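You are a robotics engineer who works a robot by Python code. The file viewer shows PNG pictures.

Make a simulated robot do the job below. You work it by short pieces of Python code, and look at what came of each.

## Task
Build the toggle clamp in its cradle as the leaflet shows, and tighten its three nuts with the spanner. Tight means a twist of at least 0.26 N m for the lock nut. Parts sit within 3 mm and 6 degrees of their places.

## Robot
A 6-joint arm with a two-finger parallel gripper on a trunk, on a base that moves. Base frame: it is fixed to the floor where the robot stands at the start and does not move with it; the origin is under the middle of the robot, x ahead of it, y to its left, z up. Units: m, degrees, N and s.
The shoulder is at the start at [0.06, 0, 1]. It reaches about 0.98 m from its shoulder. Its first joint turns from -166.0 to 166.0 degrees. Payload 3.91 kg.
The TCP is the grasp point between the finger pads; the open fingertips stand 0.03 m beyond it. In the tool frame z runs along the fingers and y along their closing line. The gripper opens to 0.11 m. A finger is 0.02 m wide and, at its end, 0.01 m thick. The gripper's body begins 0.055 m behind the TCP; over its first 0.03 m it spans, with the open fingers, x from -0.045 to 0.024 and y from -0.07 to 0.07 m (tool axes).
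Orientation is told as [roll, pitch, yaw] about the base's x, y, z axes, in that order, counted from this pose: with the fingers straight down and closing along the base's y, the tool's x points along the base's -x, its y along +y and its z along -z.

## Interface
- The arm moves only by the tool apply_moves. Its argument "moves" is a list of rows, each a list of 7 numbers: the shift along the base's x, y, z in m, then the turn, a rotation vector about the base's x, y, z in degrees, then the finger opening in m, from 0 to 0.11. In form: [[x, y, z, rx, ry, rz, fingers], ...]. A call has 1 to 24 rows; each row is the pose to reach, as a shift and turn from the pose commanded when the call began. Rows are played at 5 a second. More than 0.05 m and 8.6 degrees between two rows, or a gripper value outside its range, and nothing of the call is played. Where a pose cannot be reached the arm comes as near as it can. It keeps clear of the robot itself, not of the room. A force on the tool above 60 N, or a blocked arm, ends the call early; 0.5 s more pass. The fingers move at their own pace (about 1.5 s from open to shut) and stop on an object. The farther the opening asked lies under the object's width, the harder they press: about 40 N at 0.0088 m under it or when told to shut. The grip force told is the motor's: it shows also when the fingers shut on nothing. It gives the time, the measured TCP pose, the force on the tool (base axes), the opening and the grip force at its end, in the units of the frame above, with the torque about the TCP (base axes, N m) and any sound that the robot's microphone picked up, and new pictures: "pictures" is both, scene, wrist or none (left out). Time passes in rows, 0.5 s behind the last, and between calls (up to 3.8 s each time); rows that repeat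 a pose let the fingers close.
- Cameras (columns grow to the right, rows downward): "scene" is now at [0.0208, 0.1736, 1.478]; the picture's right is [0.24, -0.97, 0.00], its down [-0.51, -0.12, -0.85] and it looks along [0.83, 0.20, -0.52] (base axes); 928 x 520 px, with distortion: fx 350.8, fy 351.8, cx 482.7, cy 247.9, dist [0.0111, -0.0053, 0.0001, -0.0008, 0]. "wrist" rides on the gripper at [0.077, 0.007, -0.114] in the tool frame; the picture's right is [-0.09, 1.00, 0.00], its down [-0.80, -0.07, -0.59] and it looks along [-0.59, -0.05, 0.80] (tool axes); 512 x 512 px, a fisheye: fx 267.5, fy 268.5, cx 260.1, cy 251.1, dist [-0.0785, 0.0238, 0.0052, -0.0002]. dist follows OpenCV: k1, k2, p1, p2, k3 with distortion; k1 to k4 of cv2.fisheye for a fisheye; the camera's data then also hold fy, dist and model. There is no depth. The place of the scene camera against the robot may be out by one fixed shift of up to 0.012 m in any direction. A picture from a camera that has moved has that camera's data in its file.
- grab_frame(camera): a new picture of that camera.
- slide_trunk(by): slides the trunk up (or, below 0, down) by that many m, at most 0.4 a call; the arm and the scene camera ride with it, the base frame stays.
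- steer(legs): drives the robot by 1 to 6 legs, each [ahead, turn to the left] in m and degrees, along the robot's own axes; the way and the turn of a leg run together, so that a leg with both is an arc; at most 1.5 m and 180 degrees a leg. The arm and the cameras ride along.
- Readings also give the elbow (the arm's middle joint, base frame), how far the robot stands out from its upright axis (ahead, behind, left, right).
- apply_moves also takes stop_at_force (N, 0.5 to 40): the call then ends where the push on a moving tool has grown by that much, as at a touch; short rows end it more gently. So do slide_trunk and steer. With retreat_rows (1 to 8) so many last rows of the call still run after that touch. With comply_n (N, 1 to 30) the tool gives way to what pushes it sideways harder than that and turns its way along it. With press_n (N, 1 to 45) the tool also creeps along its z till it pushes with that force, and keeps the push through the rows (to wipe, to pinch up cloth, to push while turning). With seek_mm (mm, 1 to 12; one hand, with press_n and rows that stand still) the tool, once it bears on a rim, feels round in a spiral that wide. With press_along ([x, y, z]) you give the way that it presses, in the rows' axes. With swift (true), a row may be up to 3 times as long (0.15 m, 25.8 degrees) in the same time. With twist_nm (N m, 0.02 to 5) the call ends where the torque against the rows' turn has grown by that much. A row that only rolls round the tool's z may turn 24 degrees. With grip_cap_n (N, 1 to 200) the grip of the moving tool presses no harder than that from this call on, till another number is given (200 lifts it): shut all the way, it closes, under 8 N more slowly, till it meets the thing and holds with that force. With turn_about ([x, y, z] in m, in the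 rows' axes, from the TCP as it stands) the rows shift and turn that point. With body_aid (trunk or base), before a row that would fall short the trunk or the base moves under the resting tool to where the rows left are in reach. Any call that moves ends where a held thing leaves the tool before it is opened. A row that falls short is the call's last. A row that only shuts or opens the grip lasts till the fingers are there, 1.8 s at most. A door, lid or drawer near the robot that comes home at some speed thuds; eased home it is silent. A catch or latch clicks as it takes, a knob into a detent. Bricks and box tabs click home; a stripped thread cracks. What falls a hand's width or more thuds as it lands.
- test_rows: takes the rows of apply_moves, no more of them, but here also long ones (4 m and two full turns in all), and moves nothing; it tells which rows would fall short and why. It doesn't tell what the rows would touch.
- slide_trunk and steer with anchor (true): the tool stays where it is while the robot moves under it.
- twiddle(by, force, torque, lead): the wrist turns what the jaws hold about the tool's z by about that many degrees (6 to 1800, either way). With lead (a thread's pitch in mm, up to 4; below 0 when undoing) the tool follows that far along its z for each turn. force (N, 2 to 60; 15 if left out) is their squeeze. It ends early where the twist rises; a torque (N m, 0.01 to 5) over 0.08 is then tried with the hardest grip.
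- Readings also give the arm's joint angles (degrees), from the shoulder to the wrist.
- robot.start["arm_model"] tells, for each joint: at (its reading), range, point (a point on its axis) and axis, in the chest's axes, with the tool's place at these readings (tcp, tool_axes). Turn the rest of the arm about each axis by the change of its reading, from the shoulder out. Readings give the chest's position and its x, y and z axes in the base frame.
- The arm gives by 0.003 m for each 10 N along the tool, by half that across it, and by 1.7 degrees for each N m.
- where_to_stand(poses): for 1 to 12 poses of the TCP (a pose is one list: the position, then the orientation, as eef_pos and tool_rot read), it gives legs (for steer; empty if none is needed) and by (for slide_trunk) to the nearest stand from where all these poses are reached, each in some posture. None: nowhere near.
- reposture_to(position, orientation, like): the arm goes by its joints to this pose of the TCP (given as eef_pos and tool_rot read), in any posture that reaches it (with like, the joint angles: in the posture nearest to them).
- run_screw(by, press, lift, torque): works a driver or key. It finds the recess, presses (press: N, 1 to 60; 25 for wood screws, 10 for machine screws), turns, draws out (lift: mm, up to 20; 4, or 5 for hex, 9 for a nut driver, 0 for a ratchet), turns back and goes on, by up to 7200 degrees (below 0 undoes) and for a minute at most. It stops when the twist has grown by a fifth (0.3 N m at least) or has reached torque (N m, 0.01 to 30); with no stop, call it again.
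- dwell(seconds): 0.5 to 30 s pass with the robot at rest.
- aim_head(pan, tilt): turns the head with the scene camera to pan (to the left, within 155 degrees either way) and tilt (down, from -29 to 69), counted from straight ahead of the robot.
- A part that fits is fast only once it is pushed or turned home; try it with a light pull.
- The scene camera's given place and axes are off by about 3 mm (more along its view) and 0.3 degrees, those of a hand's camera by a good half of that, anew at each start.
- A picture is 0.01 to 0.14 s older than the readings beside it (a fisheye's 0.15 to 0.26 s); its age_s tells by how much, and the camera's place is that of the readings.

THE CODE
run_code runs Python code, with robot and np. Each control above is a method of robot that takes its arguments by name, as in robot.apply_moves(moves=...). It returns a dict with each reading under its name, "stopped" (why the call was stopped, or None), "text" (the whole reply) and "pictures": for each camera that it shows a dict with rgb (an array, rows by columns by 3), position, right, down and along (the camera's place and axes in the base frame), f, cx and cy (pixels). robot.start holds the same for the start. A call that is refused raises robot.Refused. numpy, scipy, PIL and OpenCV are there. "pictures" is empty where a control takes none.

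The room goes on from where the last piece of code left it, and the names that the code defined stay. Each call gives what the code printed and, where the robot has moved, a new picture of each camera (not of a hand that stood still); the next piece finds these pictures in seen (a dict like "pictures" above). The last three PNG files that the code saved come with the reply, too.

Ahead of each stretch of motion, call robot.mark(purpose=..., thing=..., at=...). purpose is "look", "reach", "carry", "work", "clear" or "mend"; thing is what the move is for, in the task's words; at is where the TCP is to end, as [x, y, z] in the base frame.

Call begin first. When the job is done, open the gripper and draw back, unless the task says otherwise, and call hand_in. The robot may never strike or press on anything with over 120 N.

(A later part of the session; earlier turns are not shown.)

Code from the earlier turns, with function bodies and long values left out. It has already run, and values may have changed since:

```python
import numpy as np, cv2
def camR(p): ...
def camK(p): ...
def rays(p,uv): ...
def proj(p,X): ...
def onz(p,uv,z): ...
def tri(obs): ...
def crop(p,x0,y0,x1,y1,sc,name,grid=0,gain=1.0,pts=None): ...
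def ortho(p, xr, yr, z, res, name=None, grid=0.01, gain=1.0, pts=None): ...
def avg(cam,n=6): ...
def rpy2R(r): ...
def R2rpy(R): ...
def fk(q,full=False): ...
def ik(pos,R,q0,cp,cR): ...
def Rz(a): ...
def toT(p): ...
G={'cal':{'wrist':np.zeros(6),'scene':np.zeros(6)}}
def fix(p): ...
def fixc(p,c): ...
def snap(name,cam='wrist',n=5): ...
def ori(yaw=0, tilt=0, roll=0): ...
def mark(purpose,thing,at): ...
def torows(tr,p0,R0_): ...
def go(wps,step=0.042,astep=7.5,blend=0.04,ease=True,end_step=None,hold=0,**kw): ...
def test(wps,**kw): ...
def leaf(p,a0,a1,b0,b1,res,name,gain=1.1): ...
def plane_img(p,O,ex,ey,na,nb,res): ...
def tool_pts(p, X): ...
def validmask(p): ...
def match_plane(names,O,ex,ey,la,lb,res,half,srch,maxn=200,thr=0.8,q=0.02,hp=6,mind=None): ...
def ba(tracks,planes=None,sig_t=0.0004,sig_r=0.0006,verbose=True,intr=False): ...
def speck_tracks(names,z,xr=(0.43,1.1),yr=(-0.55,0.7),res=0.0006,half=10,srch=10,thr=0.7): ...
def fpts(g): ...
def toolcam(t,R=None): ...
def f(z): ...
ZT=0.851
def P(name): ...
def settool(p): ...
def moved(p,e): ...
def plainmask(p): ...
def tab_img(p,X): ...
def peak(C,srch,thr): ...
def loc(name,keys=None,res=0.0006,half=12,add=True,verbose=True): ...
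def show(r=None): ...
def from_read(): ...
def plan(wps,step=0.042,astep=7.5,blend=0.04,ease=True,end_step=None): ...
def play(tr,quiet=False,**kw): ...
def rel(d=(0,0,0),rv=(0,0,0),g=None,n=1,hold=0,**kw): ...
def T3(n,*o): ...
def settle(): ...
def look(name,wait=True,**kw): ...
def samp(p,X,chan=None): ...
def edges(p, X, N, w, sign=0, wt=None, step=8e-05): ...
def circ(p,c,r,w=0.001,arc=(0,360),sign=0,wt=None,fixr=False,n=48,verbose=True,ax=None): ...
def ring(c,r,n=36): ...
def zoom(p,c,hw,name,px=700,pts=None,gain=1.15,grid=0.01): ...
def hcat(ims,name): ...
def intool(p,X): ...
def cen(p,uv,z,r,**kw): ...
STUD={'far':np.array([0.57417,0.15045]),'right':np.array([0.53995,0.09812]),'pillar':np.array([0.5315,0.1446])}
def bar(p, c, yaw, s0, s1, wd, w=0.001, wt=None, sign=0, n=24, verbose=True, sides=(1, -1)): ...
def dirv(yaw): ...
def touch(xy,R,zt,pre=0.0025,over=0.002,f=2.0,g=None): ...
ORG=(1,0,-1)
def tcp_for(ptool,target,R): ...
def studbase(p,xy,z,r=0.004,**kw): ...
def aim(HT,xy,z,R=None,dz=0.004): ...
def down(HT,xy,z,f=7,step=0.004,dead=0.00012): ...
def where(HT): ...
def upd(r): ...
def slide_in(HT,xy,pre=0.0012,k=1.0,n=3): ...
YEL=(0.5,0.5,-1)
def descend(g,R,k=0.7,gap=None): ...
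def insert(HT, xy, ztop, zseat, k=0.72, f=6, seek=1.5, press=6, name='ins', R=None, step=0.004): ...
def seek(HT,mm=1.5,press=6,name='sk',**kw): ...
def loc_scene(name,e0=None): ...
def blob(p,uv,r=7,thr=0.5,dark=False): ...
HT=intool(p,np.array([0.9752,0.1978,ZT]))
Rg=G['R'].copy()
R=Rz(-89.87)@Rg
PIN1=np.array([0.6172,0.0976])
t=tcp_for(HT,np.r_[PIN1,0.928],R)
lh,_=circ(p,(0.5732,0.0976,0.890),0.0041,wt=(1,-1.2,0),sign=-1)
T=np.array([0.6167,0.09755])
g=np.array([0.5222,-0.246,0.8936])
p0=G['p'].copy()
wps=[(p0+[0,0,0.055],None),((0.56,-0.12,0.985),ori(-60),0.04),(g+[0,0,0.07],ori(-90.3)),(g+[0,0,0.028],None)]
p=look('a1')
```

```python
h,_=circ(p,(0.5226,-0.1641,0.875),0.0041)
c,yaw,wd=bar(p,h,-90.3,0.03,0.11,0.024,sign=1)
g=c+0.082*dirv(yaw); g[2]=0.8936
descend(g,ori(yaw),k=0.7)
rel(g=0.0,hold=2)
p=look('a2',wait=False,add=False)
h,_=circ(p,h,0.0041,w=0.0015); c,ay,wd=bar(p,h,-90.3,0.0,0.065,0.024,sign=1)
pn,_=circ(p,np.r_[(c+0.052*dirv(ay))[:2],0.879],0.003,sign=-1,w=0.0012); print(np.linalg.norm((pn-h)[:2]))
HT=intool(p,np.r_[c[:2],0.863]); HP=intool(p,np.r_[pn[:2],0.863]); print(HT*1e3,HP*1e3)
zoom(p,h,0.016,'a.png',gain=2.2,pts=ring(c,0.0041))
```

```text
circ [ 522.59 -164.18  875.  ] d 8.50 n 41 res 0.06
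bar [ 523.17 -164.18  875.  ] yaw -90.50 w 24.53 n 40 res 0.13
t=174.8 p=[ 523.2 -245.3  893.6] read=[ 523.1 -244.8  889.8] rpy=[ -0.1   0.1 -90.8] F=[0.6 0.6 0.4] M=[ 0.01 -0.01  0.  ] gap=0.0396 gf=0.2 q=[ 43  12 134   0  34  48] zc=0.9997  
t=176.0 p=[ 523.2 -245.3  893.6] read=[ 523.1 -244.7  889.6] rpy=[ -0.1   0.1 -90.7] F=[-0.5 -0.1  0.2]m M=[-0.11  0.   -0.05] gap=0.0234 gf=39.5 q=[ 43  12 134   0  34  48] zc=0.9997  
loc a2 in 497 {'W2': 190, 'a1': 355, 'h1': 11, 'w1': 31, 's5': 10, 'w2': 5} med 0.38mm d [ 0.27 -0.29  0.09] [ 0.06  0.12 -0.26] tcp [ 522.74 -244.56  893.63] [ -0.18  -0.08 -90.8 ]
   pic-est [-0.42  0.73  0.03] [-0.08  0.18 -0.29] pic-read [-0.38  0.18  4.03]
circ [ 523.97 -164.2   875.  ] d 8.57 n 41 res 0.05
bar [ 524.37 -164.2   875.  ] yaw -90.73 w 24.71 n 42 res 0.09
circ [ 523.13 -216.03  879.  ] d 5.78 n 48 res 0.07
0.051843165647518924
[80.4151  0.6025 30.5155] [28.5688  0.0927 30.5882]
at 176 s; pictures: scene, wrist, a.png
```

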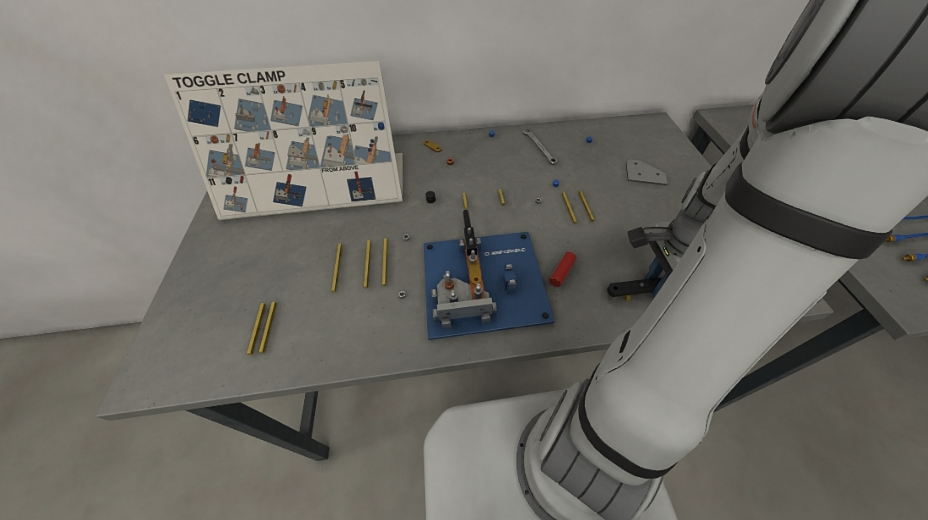

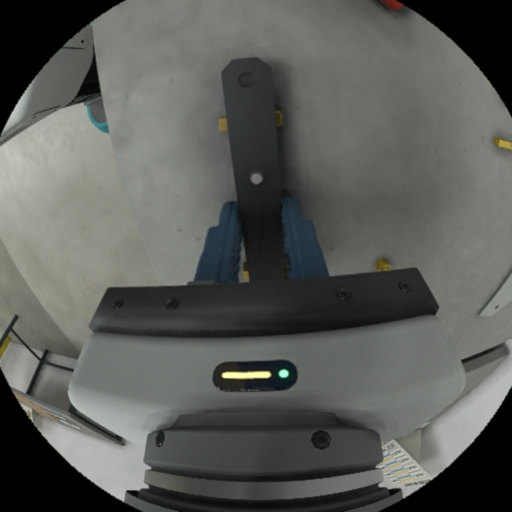

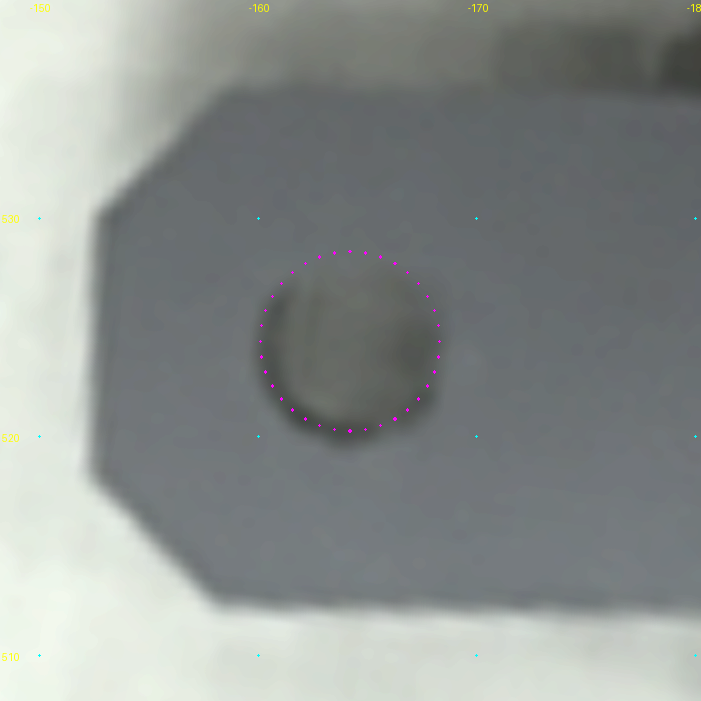

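```python
HT=intool(p,np.r_[h[:2],0.863]); Rg=G['R'].copy(); ayaw=np.degrees(np.arctan2(*(pn-h)[1::-1])); print(ayaw)
R=Rz(-90.3-ayaw)@Rg; t=tcp_for(HT,np.r_[STUD['far'],0.932],R); print(t)
p0=G['p'].copy()
mark("carry","the clamp arm",t-[0,0,0.042])
go([(p0+[0,0,0.08],None),(t+[0,-0.04,0.018],R),(t+[0,0,0.014],None),(t,None)],blend=0.03,end_step=0.004)
p=look('a3')
print(where(HT)*1e3,where(HP)*1e3)
h,_=circ(p,where(HT)+[0,0,0.012],0.0041,w=0.0008); c,ay,wd=bar(p,h,-90.3,0.0,0.065,0.024,sign=1)
circ(p,np.r_[STUD['right'],0.9256],0.0031,w=0.0007); circ(p,np.r_[STUD['pillar'],0.9256],0.0031,w=0.0007); circ(p,np.r_[PIN1,0.921],0.003,w=0.0008)
hcat([crop(p,170,40,350,290,4,None,grid=10,gain=1.3),zoom(p,np.r_[STUD['far'],0.9256],0.016,None,gain=1.6,pts=ring(np.r_[STUD['far'],0.9256],0.003))],'a.png')
```

```text
-90.92392795761596
[0.5731 0.0693 0.9626]
t=179.6 p=[573.1  69.3 962.6] read=[574.6  68.2 961.1] rpy=[ -0.2   0.2 -90.3] F=[ 0.1 -0.1 -3.8] M=[ 0.06 -0.01 -0.01] gap=0.0234 gf=40.0 q=[-12  -1 136   0  45 102] zc=0.9997  
t=180.1 p=[573.1  69.3 962.6] read=[574.4  68.1 961.4] rpy=[ -0.2   0.2 -90.3] F=[-0.2 -0.3 -4.7]m M=[ 0.   -0.02  0.01] gap=0.0234 gf=40.0 q=[-12  -1 136   0  45 102] zc=0.9997  
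loc a3 in 322 {'s5': 109, 'b4': 151, 'h3': 19, 'cr1': 39, 'w3': 39, 'l3': 15} med 0.55mm d [-0.62 -1.75 -0.74] [ 0.13  0.14 -0.19] tcp [573.06  68.06 963.29] [ -0.23   0.24 -90.33]
   pic-est [-0.08 -1.27  0.66] [ 0.31  0.05 -0.15] pic-read [-1.36 -0.02  1.89]
[573.6069 148.5949 933.1054] [573.1955  96.7541 932.8209]
circ [573.86 148.28 945.11] d 7.56 n 42 res 0.07
bar [573.58 148.28 945.11] yaw -90.35 w 23.66 n 40 res 0.05
circ [539.01  98.35 925.6 ] d 6.19 n 48 res 0.07
circ [531.64 144.08 925.6 ] d 6.09 n 43 res 0.08
circ [617.17  98.02 921.  ] d 5.57 n 48 res 0.04
at 180 s; pictures: scene, wrist, a.png
```

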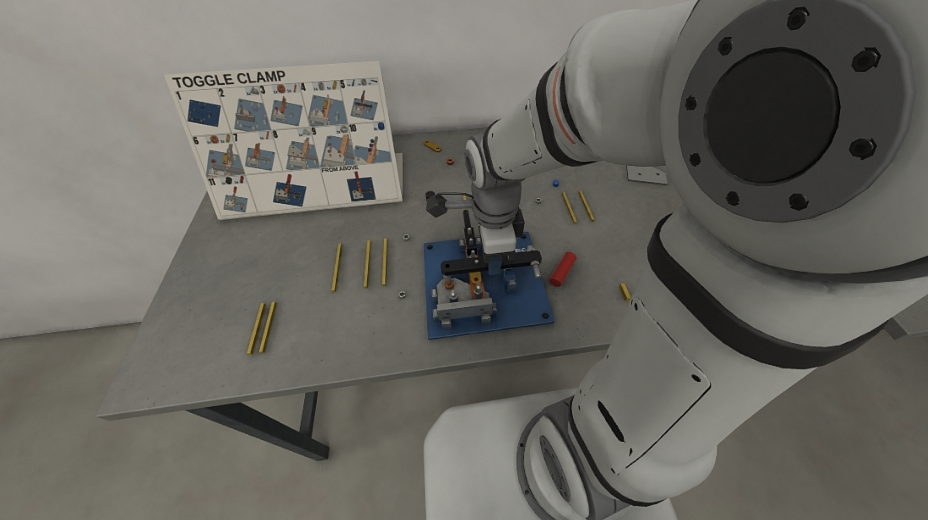

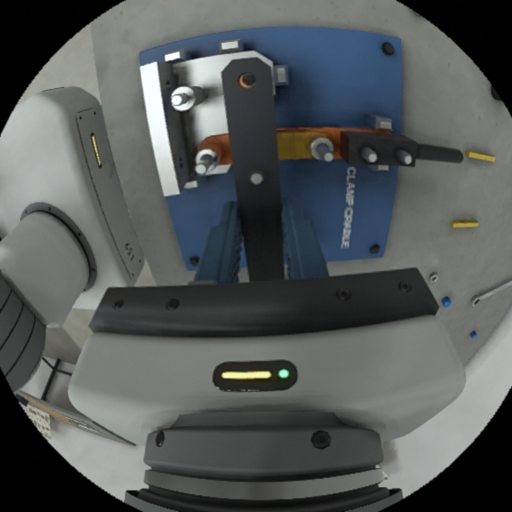

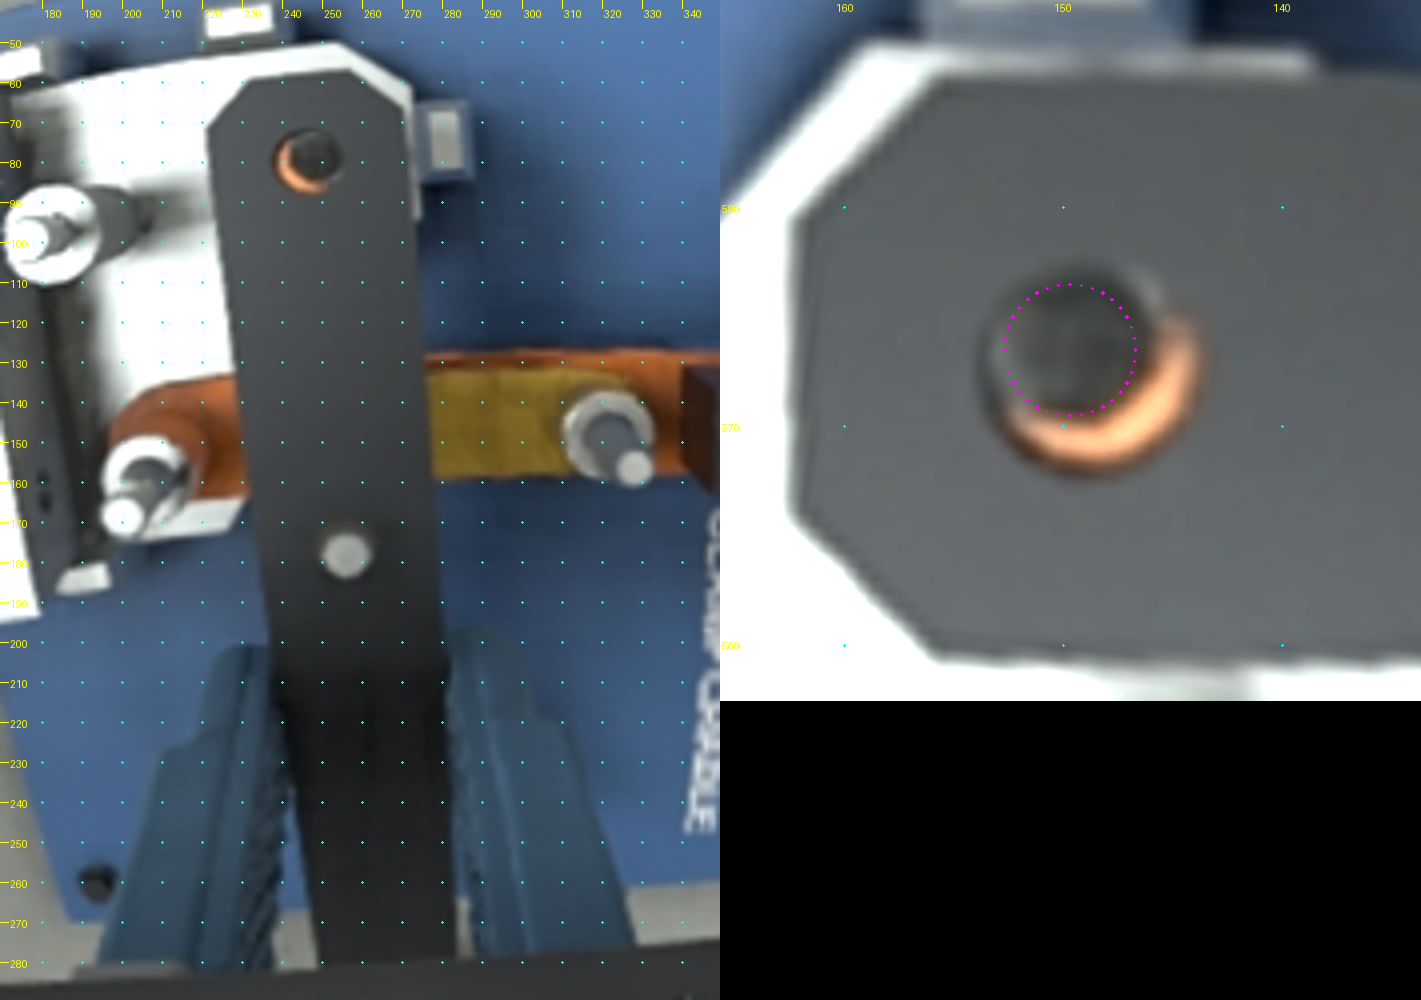

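```python
T=np.array([0.5735,0.14985])
dz=insert(HT,T,0.9256,0.890,name='a4',k=0.8); print(dz, where(HP)*1e3)
```

```text
corr [-0.09  1.  ]
t=183.1 p=[573.5  71.3 920.6] read=[574.9  71.3 918.7] rpy=[ -0.2   0.3 -90.3] F=[-0.3  1.1 -4. ] M=[0.06 0.   0.  ] gap=0.0234 gf=39.9 q=[-13   4 138   0  37 102] zc=0.9997 STOP:stopped in row 12: the force on the tool changed by as much as was asked; the commanded pose now lies on the row's line, as far along as the tool got ["stopped in row 12: the force on the tool changed by as much as was asked; the commanded pose now lies on the row's line, as far along as the tool got"]
t=183.6 p=[573.5  71.3 920.6] read=[574.9  71.3 918.8] rpy=[ -0.2   0.2 -90.3] F=[-0.8  0.4 -4.3]m M=[0.03 0.01 0.02] gap=0.0234 gf=39.9 q=[-13   4 138   0  37 102] zc=0.9997  
loc a4 in 309 {'a3': 202, 'w3': 16, 'b4': 104, 'cr1': 11, 'h3': 3, 's5': 12} med 0.43mm d [-0.49 -2.73 -0.19] [ 0.22  0.09 -0.14] tcp [573.51  69.19 921.54] [ -0.26   0.24 -90.3 ]
   pic-est [-0.02 -2.08  0.95] [-0.1   0.03  0.03] pic-read [-1.38 -2.1   2.74]
at [574.   149.72 891.36]
0.0013568299747007684 [573.6164  97.8823 891.0697]
at 184 s; pictures: scene, wrist
```

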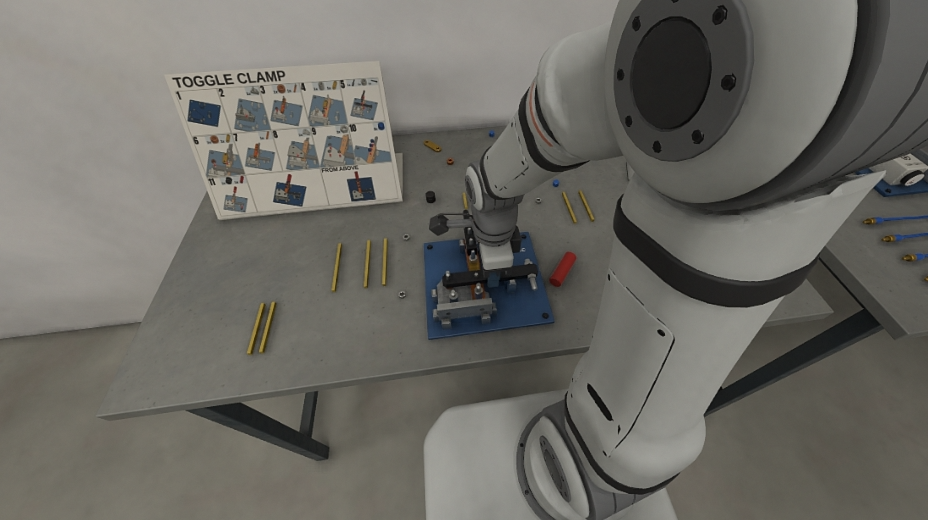

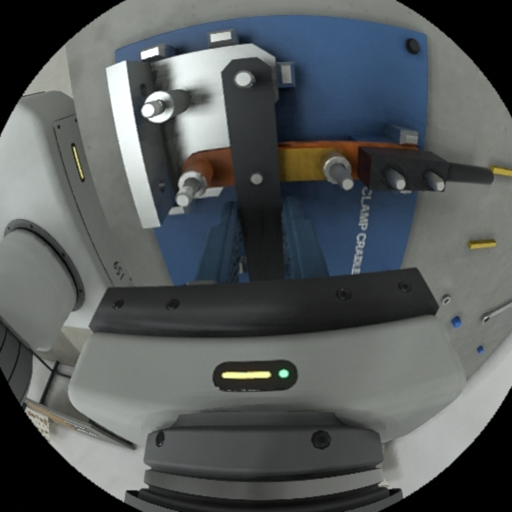

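```python
rel(d=(0,0,-0.0028),n=2,hold=1)
p=look('a5',add=False); print(where(HT)*1e3,where(HP)*1e3)
circ(p,where(HP)+[0,0,0.016],0.003,sign=-1,w=0.0012)
```

```text
t=184.3 p=[573.5  69.2 918.7] read=[574.8  71.4 918.3] rpy=[  0.   -0.1 -90.3] F=[-0.6  0.8  2.1] M=[-0.21  0.   -0.02] gap=0.0234 gf=39.9 q=[-13   5 138   0  37 103] zc=0.9999  
t=184.8 p=[573.5  69.2 918.7] read=[574.8  71.4 918.3] rpy=[  0.   -0.1 -90.3] F=[-0.8  0.3  2. ]m M=[-0.18 -0.04  0.04] gap=0.0234 gf=40.0 q=[-13   5 138   0  37 103] zc=0.9998  
loc a5 in 304 {'a3': 198, 'w3': 12, 'b4': 111, 'cr1': 9, 'h3': 3, 's5': 7} med 0.44mm d [-0.26 -2.74 -1.27] [ 0.16  0.03 -0.13] tcp [573.53  69.28 921.08] [ -0.16  -0.09 -90.3 ]
   pic-est [0.02 0.1  2.35] [-0.33 -0.1  -0.  ] pic-read [-1.29 -2.13  2.78]
[574.0756 149.6449 890.4395] [573.688   97.8032 890.4506]
circ [573.7   97.71 906.45] d 5.81 n 48 res 0.04
at 185 s; pictures: scene, wrist
```

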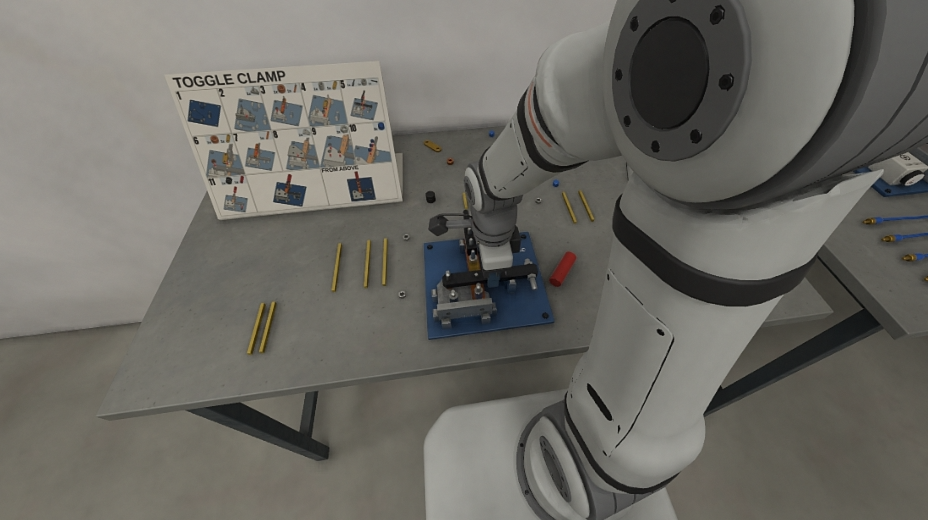

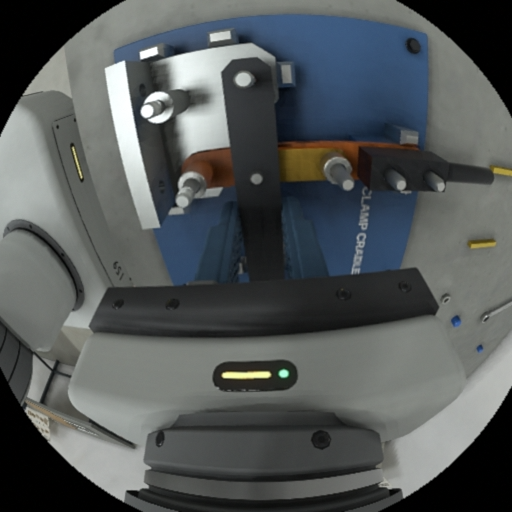

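```python
m1=P('m1'); m2=P('m2')
w,_=circ(m1,onz(m1,(241.5,68),0.861),0.009,wt=ORG,sign=-1,w=0.002); circ(m2,w,0.009,wt=ORG,sign=-1); circ(m1,w,0.0042,sign=1)
la,_=circ(m1,onz(m1,(144,130.5),0.856),0.0041,sign=1,w=0.0015); lb,_=circ(m1,onz(m1,(117,173),0.856),0.0041,sign=1,w=0.0015); print(np.linalg.norm(la-lb),np.degrees(np.arctan2(*(lb-la)[1::-1])))
mark("clear","the clamp arm",G['p']+[0,0,0.05])
G['p'][2]-=0.002
rel(d=(0,0,0.002),g=0.034)
p0=G['p'].copy(); g=np.r_[w[:2],0.8835]
wps=[(p0+[0,0,0.055],None),((0.85,0.10,0.97),ori(0),0.03),(g+[0,0,0.06],None),(g+[0,0,0.025],None)]
mark("reach","the second bronze washer",g)
go(wps,blend=0.03,end_step=0.005,astep=8.3)
p=look('v1')
w,_=circ(p,w,0.0042,sign=1,w=0.0015); circ(p,w-[0,0,0.0005],0.009,arc=(-80,80),wt=ORG,sign=-1); circ(p,np.r_[w[:2],0.8515],0.009,arc=(110,250),wt=ORG,sign=-1,fixr=True)
```

```text
circ [973.31 114.24 861.  ] d 17.90 n 48 res 0.04
circ [973.32 114.24 861.  ] d 17.88 n 48 res 0.04
circ [973.22 114.39 861.  ] d 8.49 n 48 res 0.05
circ [1036.21  143.75  856.  ] d 7.97 n 48 res 0.05
circ [1070.08  172.13  856.  ] d 7.80 n 48 res 0.07
0.044182671005208965 39.96579227552522
t=185.5 p=[573.5  69.3 921.1] read=[573.7  70.6 917.8] rpy=[  0.   -0.1 -90.3] F=[ 0.2 -0.5  0.4] M=[ 0.03 -0.01 -0.01] gap=0.0335 gf=0.1 q=[-13   5 138   0  37 103] zc=0.9997  
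t=190.1 p=[973.3 114.2 908.5] read=[974.7 115.3 905.8] rpy=[0.2 0.2 0.3] F=[-0.5  0.5  0.2] M=[-0.03 -0.02  0.01] gap=0.0298 gf=0.0 q=[-9 58 48  0 74  9] zc=0.9997  
t=190.6 p=[973.3 114.2 908.5] read=[974.5 115.5 906.1] rpy=[0.2 0.2 0.3] F=[-0.2  0.1  0.1]m M=[ 0.03  0.01 -0.02] gap=0.0298 gf=0.0 q=[-9 58 49  0 74  9] zc=0.9997  
loc v1 in 440 {'m1': 66, 'm2': 62, 'c1': 190, 'c2': 159, 's5': 90} med 0.42mm d [-3.21 -0.49 -0.55] [ 0.03  0.1  -0.06] tcp [969.91 114.74 909.09] [0.12 0.12 0.24]
   pic-est [-3.4   0.5   0.59] [0.12 0.12 0.24] pic-read [-4.62 -0.75  2.99]
circ [973.09 114.59 861.  ] d 8.16 n 45 res 0.12
circ [973.48 114.37 860.5 ] d 17.54 n 48 res 0.02
circ [973.9  114.51 851.5 ] d 18.00 n 35 res 0.05
at 191 s; pictures: scene, wrist
```

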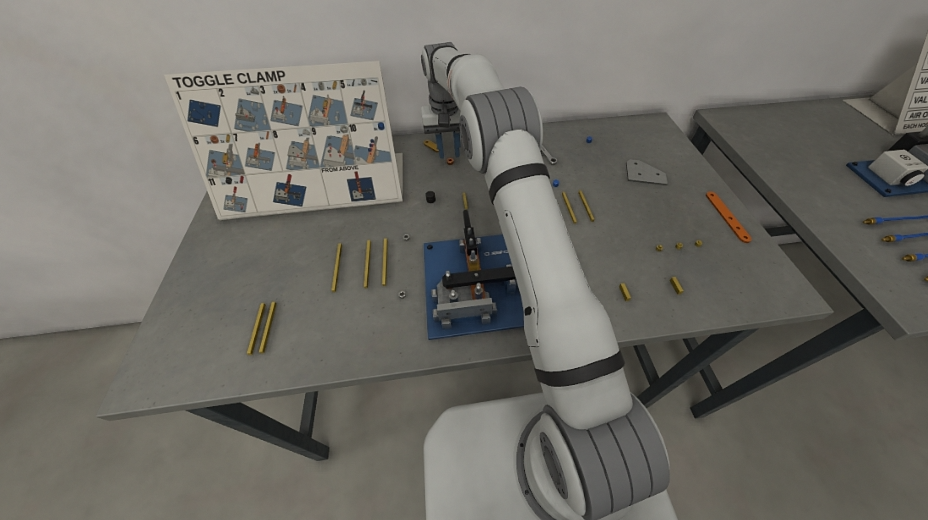

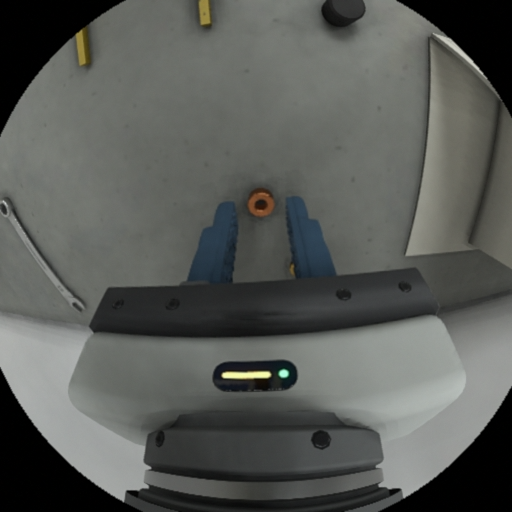

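```python
descend([0.9734,0.1144,0.8838],ori(0),k=0.85)
rel(g=0.0,hold=2)
p=look('v2',wait=False,add=False)
c1_,_=circ(p,(0.9734,0.1144,0.8605),0.0042,sign=1,w=0.0015); c2_,_=circ(p,np.r_[c1_[:2],0.8603],0.009,arc=(-50,50),wt=ORG,sign=-1,fixr=True); c3_,_=circ(p,np.r_[c1_[:2],0.8517],0.009,arc=(130,230),wt=ORG,sign=-1,fixr=True)
u=np.mean([c1_[0],(c2_[0]+c3_[0])/2,0.97335]); HT=intool(p,np.array([u,c1_[1],ZT])); HT[1]=0.00005; print(HT*1e3)
R=G['R'].copy(); t=tcp_for(HT,np.r_[STUD['far'],0.9325],R)
p0=G['p'].copy()
mark("carry","the second bronze washer",t-[0,0,0.03])
go([(p0+[0,0,0.06],None),((0.80,0.13,0.975),None),(t+[0.02,0,0.016],None),(t+[0,0,0.012],None),(t,None)],blend=0.03,end_step=0.004)
p=look('v3')
print(where(HT)*1e3)
circ(p,np.r_[STUD['right'],0.9256],0.0031,w=0.0007); circ(p,np.r_[STUD['pillar'],0.9256],0.0031,w=0.0007); studbase(p,STUD['far'],0.9024,w=0.001)
crop(p,200,140,330,270,8,'a.png',grid=10,gain=1.4,pts=proj(p,ring(np.r_[STUD['far'],0.9024],0.004,16)))
```

```text
t=191.9 p=[972.9 114.5 883.8] read=[976.7 115.1 880.4] rpy=[0.1 0.3 0.3] F=[-0.6 -0.  -0.6] M=[-0.01 -0.02  0.  ] gap=0.0298 gf=0.0 q=[-9 60 49  0 71  9] zc=0.9997  
t=193.1 p=[972.9 114.5 883.8] read=[975.8 116.2 880.9] rpy=[0.1 0.3 0.3] F=[-0.1 -0.2  0.6]m M=[-0.   -0.04  0.01] gap=0.0158 gf=40.3 q=[-9 60 49  0 71  9] zc=0.9998  
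loc v2 in 524 {'v1': 401, 'm1': 68, 'c1': 174, 'm2': 6, 'c2': 22, 's5': 2} med 0.31mm d [-2.81 -0.6  -0.75] [-0.01  0.08 -0.05] tcp [972.33 113.85 883.95] [0.1  0.15 0.24]
   pic-est [-0.55 -0.6   0.15] [0.1  0.15 0.24] pic-read [-3.49 -2.39  3.05]
circ [973.71 114.13 860.5 ] d 8.25 n 44 res 0.15
circ [973.67 113.84 860.3 ] d 18.00 n 48 res 0.03
circ [973.73 113.86 851.7 ] d 18.00 n 48 res 0.02
[-1.3492  0.05   32.9454]
t=196.8 p=[572.2 149.6 965.4] read=[576.7 150.6 961.3] rpy=[0.1 0.3 0.3] F=[ 0.2  0.4 -0.1] M=[ 0.03 -0.01 -0.01] gap=0.0158 gf=40.4 q=[-26   3 131   0  46  25] zc=0.9997  
t=197.3 p=[572.2 149.6 965.4] read=[576.7 150.6 961.7] rpy=[0.1 0.3 0.3] F=[-0.4  0.3 -0.6]m M=[0. 0. 0.] gap=0.0158 gf=39.8 q=[-26   3 131   0  46  25] zc=0.9997  
loc v3 in 733 {'w3': 455, 'cr1': 162, 'b4': 71, 'h3': 61, 'l3': 64, 's5': 4} med 0.32mm d [-0.95 -1.4  -0.28] [ 0.15  0.05 -0.21] tcp [574.4  147.85 963.99] [0.15 0.1  0.16]
   pic-est [ 2.17 -1.74 -1.46] [ 0.04 -0.05 -0.08] pic-read [-2.32 -2.74  2.29]
[575.6958 147.9873 931.0389]
circ [539.09  97.99 925.6 ] d 6.29 n 35 res 0.09
circ [531.6  143.98 925.6 ] d 5.87 n 48 res 0.06
circ [572.85 149.06 902.4 ] d 8.00 n 34 res 0.09
at 197 s; pictures: scene, wrist, a.png
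```

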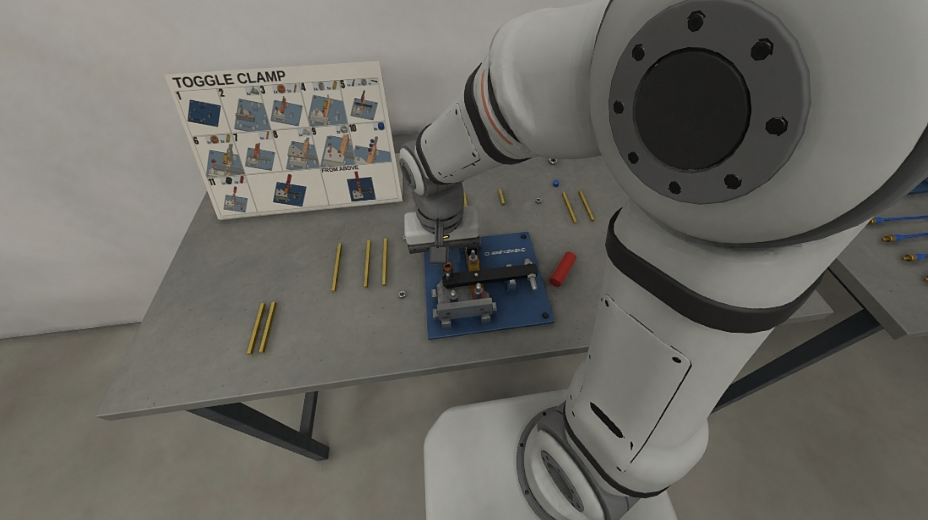

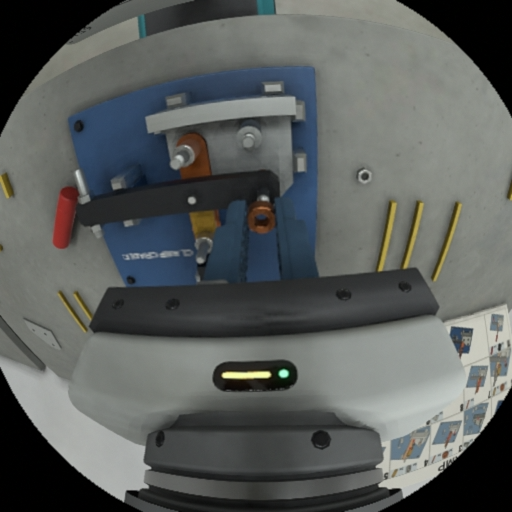

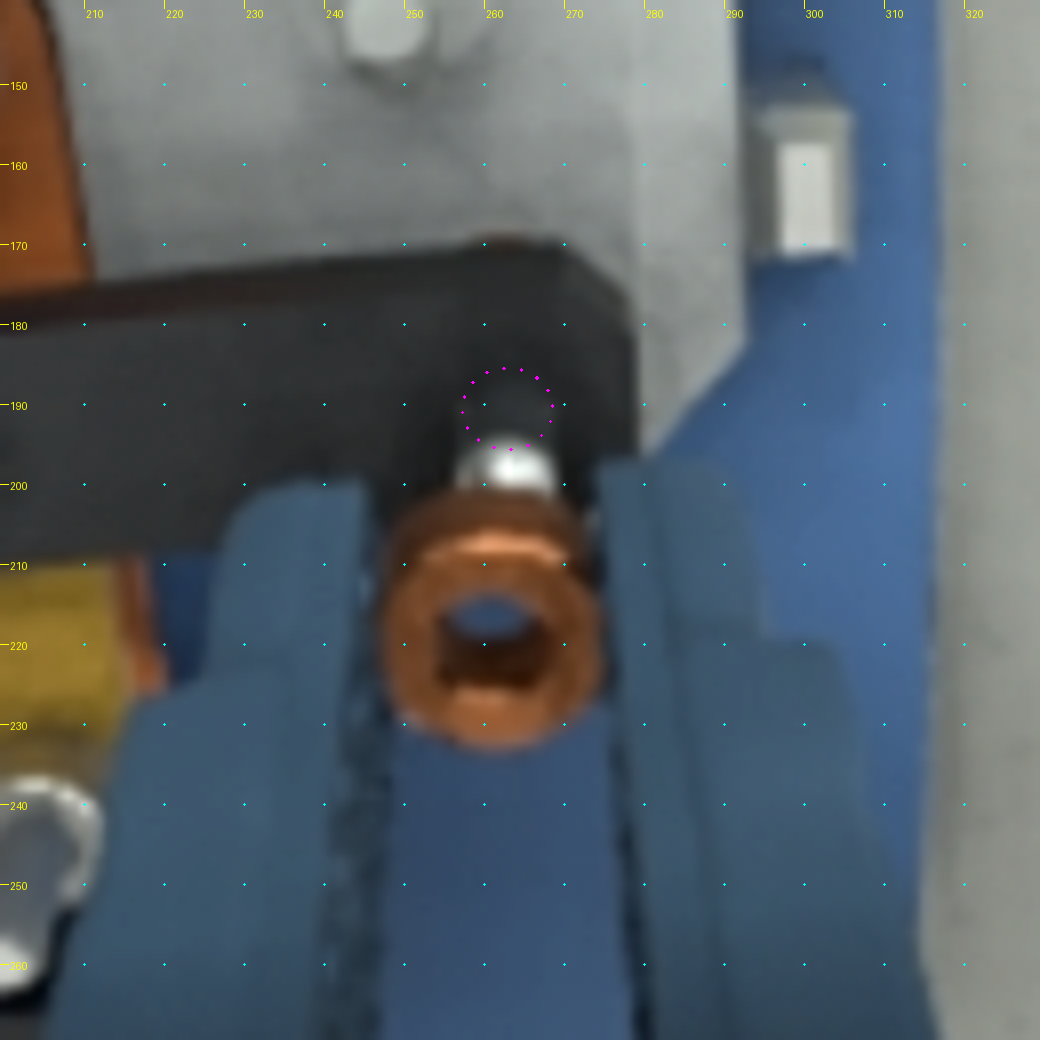

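```python
T=np.array([0.57345,0.14965]); e=T-where(HT)[:2]
rel(d=np.r_[e*0.88,-0.003],n=2)
p=look('v4',add=False); print(where(HT)*1e3)
dz=insert(HT,T,0.9256,0.9024,name='v5',k=0.85); print(dz)
if dz>0.008: seek(HT,1.2,name='v6')
```

```text
t=198.1 p=[572.4 149.3 961. ] read=[575.8 149.4 958.6] rpy=[0.1 0.3 0.3] F=[ 0.8 -0.5 -0.8] M=[ 0.02  0.   -0.04] gap=0.0158 gf=39.7 q=[-26   3 131   0  45  25] zc=0.9997  
t=198.6 p=[572.4 149.3 961. ] read=[575.8 149.3 958.7] rpy=[0.1 0.3 0.3] F=[ 0.  -0.1 -0.1]m M=[0.   0.01 0.03] gap=0.0158 gf=40.2 q=[-26   3 131   0  45  25] zc=0.9997  
loc v4 in 872 {'w3': 463, 'cr1': 155, 'b4': 78, 'v3': 251, 'h3': 6, 's5': 2} med 0.30mm d [-1.49 -3.   -1.86] [ 0.    0.06 -0.15] tcp [573.36 148.5  961.48] [0.16 0.11 0.16]
   pic-est [ 0.94 -0.81  0.49] [0.01 0.02 0.  ] pic-read [-2.44 -0.8   2.78]
[574.6481 148.6505 928.5329]
corr [-1.02  0.85]
t=200.2 p=[572.1 152.  951.4] read=[574.6 152.8 948.6] rpy=[0.1 0.3 0.3] F=[-0.3  0.2  0.6] M=[-0.03 -0.    0.02] gap=0.0158 gf=40.6 q=[-26   4 132   0  44  26] zc=0.9997 STOP:stopped in row 5: the force on the tool changed by as much as was asked; the commanded pose now lies on the row's line, as far along as the tool got ["stopped in row 5: the force on the tool changed by as much as was asked; the commanded pose now lies on the row's line, as far along as the tool got"]
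t=200.7 p=[572.1 152.  951.4] read=[574.7 152.8 948.6] rpy=[0.1 0.3 0.3] F=[-0.1  0.4  0.7]m M=[-0.01  0.01  0.03] gap=0.0158 gf=40.1 q=[-26   4 132   0  44  26] zc=0.9997  
loc v5 in 828 {'w3': 444, 'cr1': 154, 'b4': 81, 'v3': 228, 'h3': 12, 's5': 5} med 0.33mm d [-0.6  -2.08 -0.36] [ 0.08 -0.03 -0.09] tcp [572.23 150.54 950.7 ] [0.13 0.1  0.18]
   pic-est [ 0.08 -1.48 -0.68] [-0.04 -0.01  0.02] pic-read [-2.45 -2.26  2.1 ]
at [573.52 150.67 917.76]
0.015357042586847447
t=205.1 p=[571.8 149.2 934.2] read=[574.3 151.5 932.1] rpy=[ 0.  -0.3  0.1] F=[ 0.2 -0.   3. ]m M=[-0.02  0.04 -0.03] gap=0.0158 gf=39.6 q=[-26   6 134   0  40  26] zc=0.9997 STOP:stopped in row 3: it sank and bears again, or is held from two sides; the commanded pose is now the measured one ['the tool went since the first touch: [-0.0005, -0.0006, -0.0156]', 'stopped in row 3: it sank and bears again, or is held from two sides; the commanded pose is now the measured one']
t=205.6 p=[571.8 149.2 934.2] read=[574.3 151.5 932.1] rpy=[ 0.  -0.3  0.1] F=[-0.  -0.1  0.8]m M=[-0.02 -0.03 -0.01] gap=0.0158 gf=39.5 q=[-26   6 134   0  40  26] zc=0.9997  
loc v6 in 822 {'w3': 437, 'cr1': 165, 'b4': 84, 'v3': 231, 'h3': 6, 's5': 4} med 0.33mm d [-0.38 -3.   -1.57] [ 0.08  0.   -0.15] tcp [571.52 150.05 935.03] [ 0.12 -0.37  0.15]
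   pic-est [-0.29  0.85  0.83] [0.09 0.12 0.18] pic-read [-2.75 -1.41  2.93]
at [573.09 150.17 902.09]
at 206 s; pictures: scene, wrist
```

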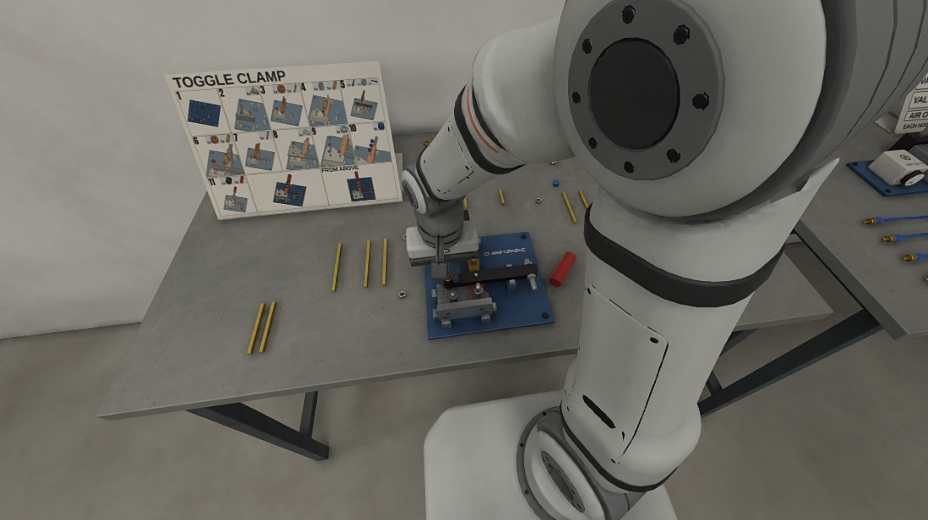

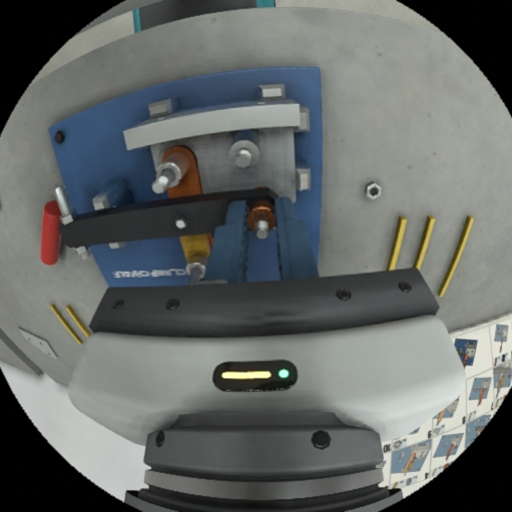

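```python
s5=P('s5')
print('wall foot',onz(s5,[(5,338),(70,330),(135,322)],0.0))
print('table edge',onz(s5,[(420,131.3),(500,125.5),(600,118)],ZT))
crop(s5,0,280,220,380,6,'a.png',grid=20,gain=1.3)
lc=(la+lb)/2; ly=40.0
for tilt in (13,15,17):
    R=ori(ly,tilt); g=np.r_[lc[:2],ZT+0.0006+0.01*np.sin(np.radians(tilt))]-R@np.array([-0.001,0,0.0316])
    q,e=ik(g+[0.004,0,-0.003],R,[-8,65,0,30,10,70,-30],G['cp'],G['cR']); q2,e2=ik(g+[0.004,0,0.03],R,q,G['cp'],G['cR']); print(tilt,np.round(q),e,np.round(q2),e2)
    B=np.array([(x,y,z) for x in(-0.05,0.03) for y in(-0.075,0.075) for z in(-0.055,-0.11)])@R.T+g; print(B.max(0))
```

```text
wall foot [[1.1502 2.1265 0.    ]
 [1.1492 1.8591 0.    ]
 [1.1479 1.5889 0.    ]]
table edge [[ 1.13    0.1885  0.851 ]
 [ 1.1232 -0.0484  0.851 ]
 [ 1.1148 -0.3551  0.851 ]]
13 [-10.  74.   0.  21.   7.  74. -32.] 3.3172706560724524e-10 [-10.  76.   0.  11.   7.  81. -31.] 0.0007574403499930649
[1.123  0.2336 1.0028]
15 [ -9.  70.   0.  30.   8.  68. -33.] 1.7736131951435503e-10 [ -9.  69.   0.  25.   8.  72. -33.] 6.9737205362919666e-09
[1.1204 0.2314 1.0036]
17 [ -9.  67.   0.  35.  10.  63. -35.] 7.349735161316791e-11 [ -9.  66.   0.  32.   9.  67. -34.] 9.337028919174973e-13
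[1.1179 0.2292 1.0043]
at 206 s; pictures: a.png
```

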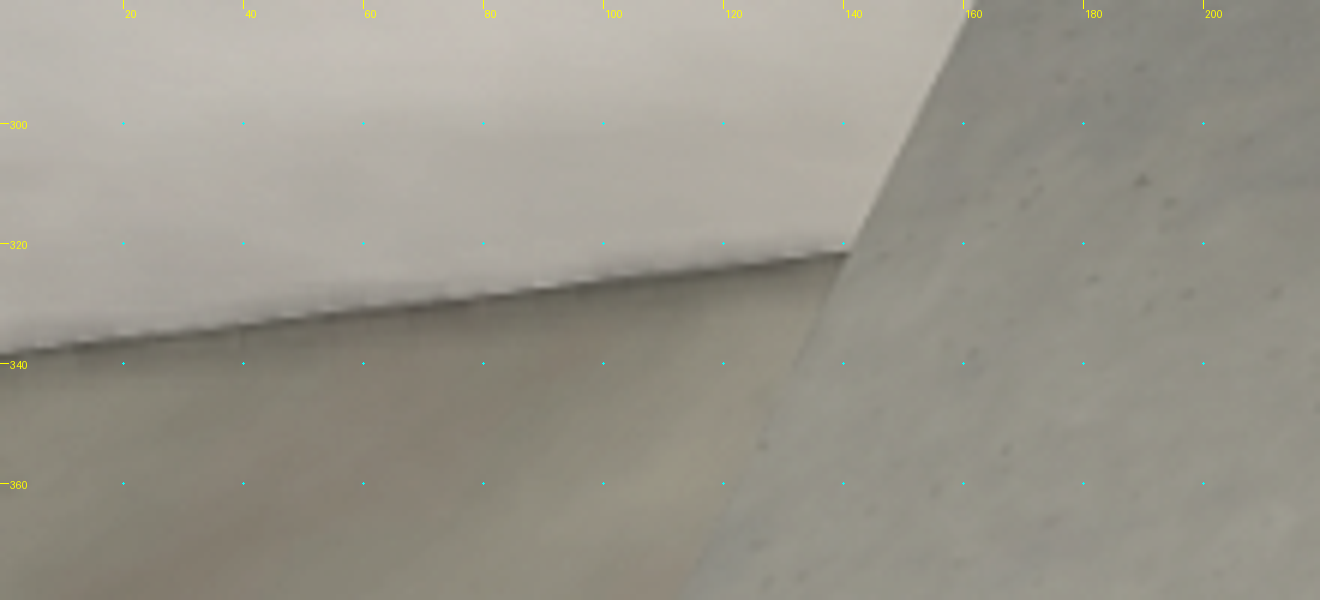

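```python
tilt=16; R=ori(40,tilt); g=np.r_[lc[:2],ZT+0.0006+0.01*np.sin(np.radians(tilt))]-R@np.array([0.001,0,0.0316])
mark("clear","the second bronze washer",G['p']+[0,0,0.04])
rel(g=0.026)
p0=G['p'].copy()
wps=[(p0+[0,0,0.042],None),((0.93,0.11,0.965),R,0.034),(g+[-0.008,-0.004,0.045],None),(g+[0,0,0.022],None)]
test(wps)
mark("reach","the second link",g)
go(wps,blend=0.03,end_step=0.005,astep=8.3)
p=look('k1')
a,_=circ(p,la,0.0041,sign=1,w=0.002); b,_=circ(p,lb,0.0041,sign=1,w=0.002)
c,yaw,wd=bar(p,(a+b)/2,40,-0.02,0.02,0.02,wt=YEL,sign=-1,w=0.002)
zoom(p,(a+b)/2,0.04,'a.png',px=900,gain=1.3)
```

```text
t=206.1 p=[571.5 150.  935. ] read=[574.3 151.6 931.9] rpy=[ 0.  -0.3  0.1] F=[ 0.2 -0.2  0.5]m M=[ 0.   -0.02  0.  ] gap=0.0257 gf=0.1 q=[-26   6 134   0  40  26] zc=0.9997  
rows 16 ik err 0.0000 end [ -9.  67.  32.   9.  68. -33.] min [-26.   2.  32.  -0.  43. -38.] max [ -7.  67. 133.  11.  68.  26.]
every row is in reach
t=210.0 p=[1047.2  153.   907. ] read=[1048.8  156.   904.3] rpy=[ -0.1 -15.8  40. ] F=[-0.1  0.3 -0.2] M=[-0.01 -0.01  0.  ] gap=0.0336 gf=0.1 q=[ -9  67  31   9  68 -33] zc=0.9997  
t=210.5 p=[1047.2  153.   907. ] read=[1048.8  155.8  904.2] rpy=[ -0.1 -15.8  40. ] F=[ 0.1 -0.1 -0.1]m M=[-0.03 -0.01 -0.02] gap=0.0336 gf=0.0 q=[ -9  67  31   9  68 -33] zc=0.9997  
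loc k1 in 152 {'c2': 20, 'm1': 67, 'm2': 49, 'v1': 36, 'c1': 29, 's5': 20} med 0.41mm d [-3.35 -0.72 -1.08] [-0.04  0.02 -0.03] tcp [1043.66  152.97  906.98] [ -0.07 -15.89  40.16]
   pic-est [-3.55  0.01 -0.03] [-0.12  0.04  0.14] pic-read [-5.13 -2.87  2.78]
circ [1036.02  143.52  856.  ] d 8.03 n 48 res 0.06
circ [1069.54  171.65  856.  ] d 7.76 n 48 res 0.04
bar [1052.81  157.55  856.  ] yaw 40.09 w 20.06 n 48 res 0.04
at 211 s; pictures: scene, wrist, a.png
```

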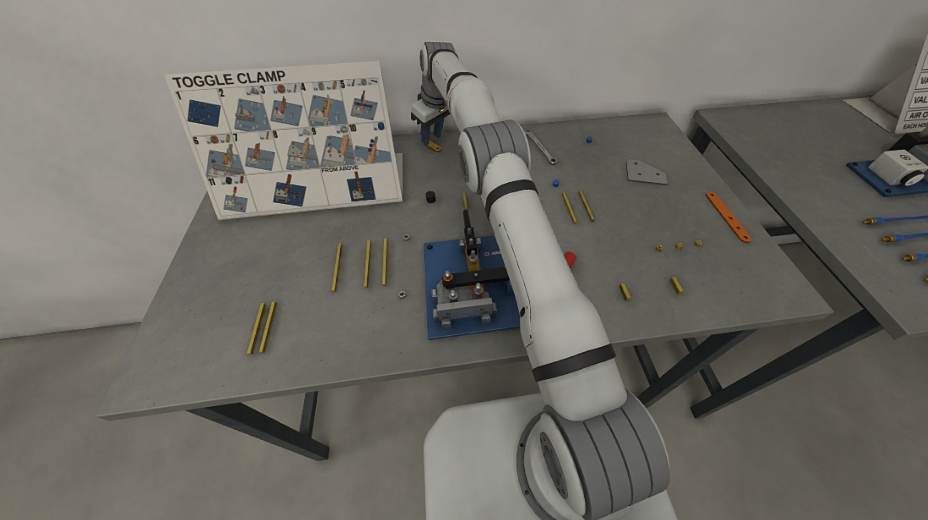

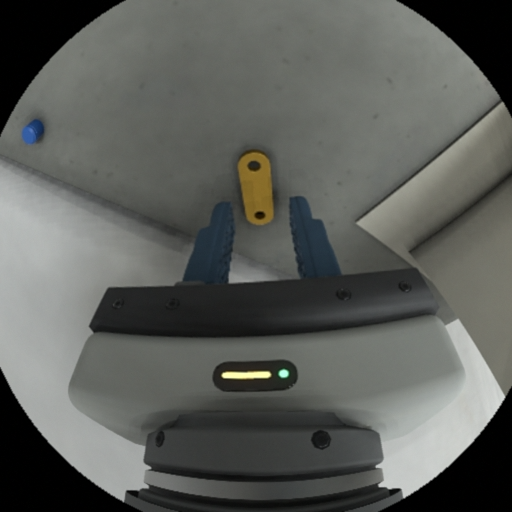

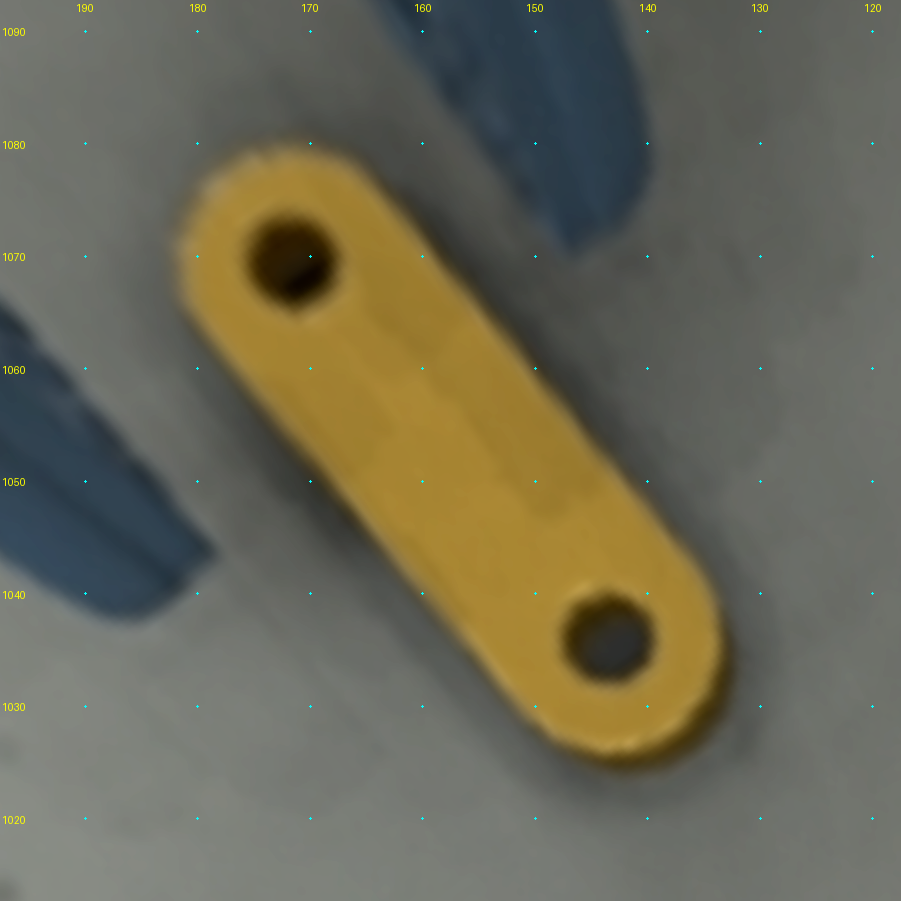

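```python
R=ori(yaw,tilt); g=np.r_[c[:2],ZT+0.01*np.sin(np.radians(tilt))]-R@np.array([0.002,0,0.0316])
g[2]=ZT-(R@np.array([0.01,0,0.0316]))[2]
descend(g+[0,0,0.002],R,k=0.9)
rel(d=(0,0,-0.004),n=4,stop_at_force=2)
rel(d=(0,0,0.0001),g=0.0,hold=2)
p=look('k2',wait=False,add=False)
print('corner z',tool_pts(p,[0.01,0,0.0316])[2])
a,_=circ(p,np.r_[a[:2],0.8557],0.0041,sign=1,w=0.002); b,_=circ(p,np.r_[b[:2],0.8557],0.0041,sign=1,w=0.002); print(np.linalg.norm(a-b))
crop(p,220,140,300,270,8,'a.png',grid=10,gain=1.4)
```

```text
t=211.7 p=[1047.2  153.2  886.1] read=[1053.5  155.4  884.8] rpy=[ -0.1 -15.8  40. ] F=[ 1.4 -0.  -1.3] M=[-0.03  0.01 -0.02] gap=0.0336 gf=0.1 q=[ -9  70  29   9  67 -33] zc=0.9998  
t=213.2 p=[1047.6  152.8  883.9] read=[1052.7  155.7  881.1] rpy=[ -0.1 -15.8  40. ] F=[-0.6  1.5 -0.1] M=[-0.    0.02  0.  ] gap=0.0336 gf=0.0 q=[ -9  70  30   9  67 -33] zc=0.9997 STOP:stopped in row 4: the force on the tool changed by as much as was asked; the commanded pose now lies on the row's line, as far along as the tool got ["stopped in row 4: the force on the tool changed by as much as was asked; the commanded pose now lies on the row's line, as far along as the tool got"]
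t=214.3 p=[1047.6  152.8  884. ] read=[1052.9  155.7  881.1] rpy=[ -0.1 -15.9  40. ] F=[-0.2 -0.2  0.7]m M=[ 0.06 -0.02 -0.01] gap=0.0190 gf=39.7 q=[ -9  70  30   9  67 -34] zc=0.9997  
loc k2 in 173 {'k1': 165, 'c2': 3, 'm1': 41, 'm2': 32, 'c1': 19, 's5': 6} med 0.36mm d [-5.39  0.24 -0.93] [-0.06  0.01 -0.04] tcp [1047.47  152.85  884.23] [ -0.03 -15.95  40.14]
   pic-est [-0.12  0.05  0.25] [ 0.07 -0.02 -0.01] pic-read [-5.47 -2.86  3.13]
corner z 0.8511015371897441
circ [1036.41  143.66  855.7 ] d 8.02 n 48 res 0.07
circ [1070.2   171.81  855.7 ] d 7.81 n 48 res 0.06
0.04398054358956264
at 214 s; pictures: scene, wrist, a.png
```

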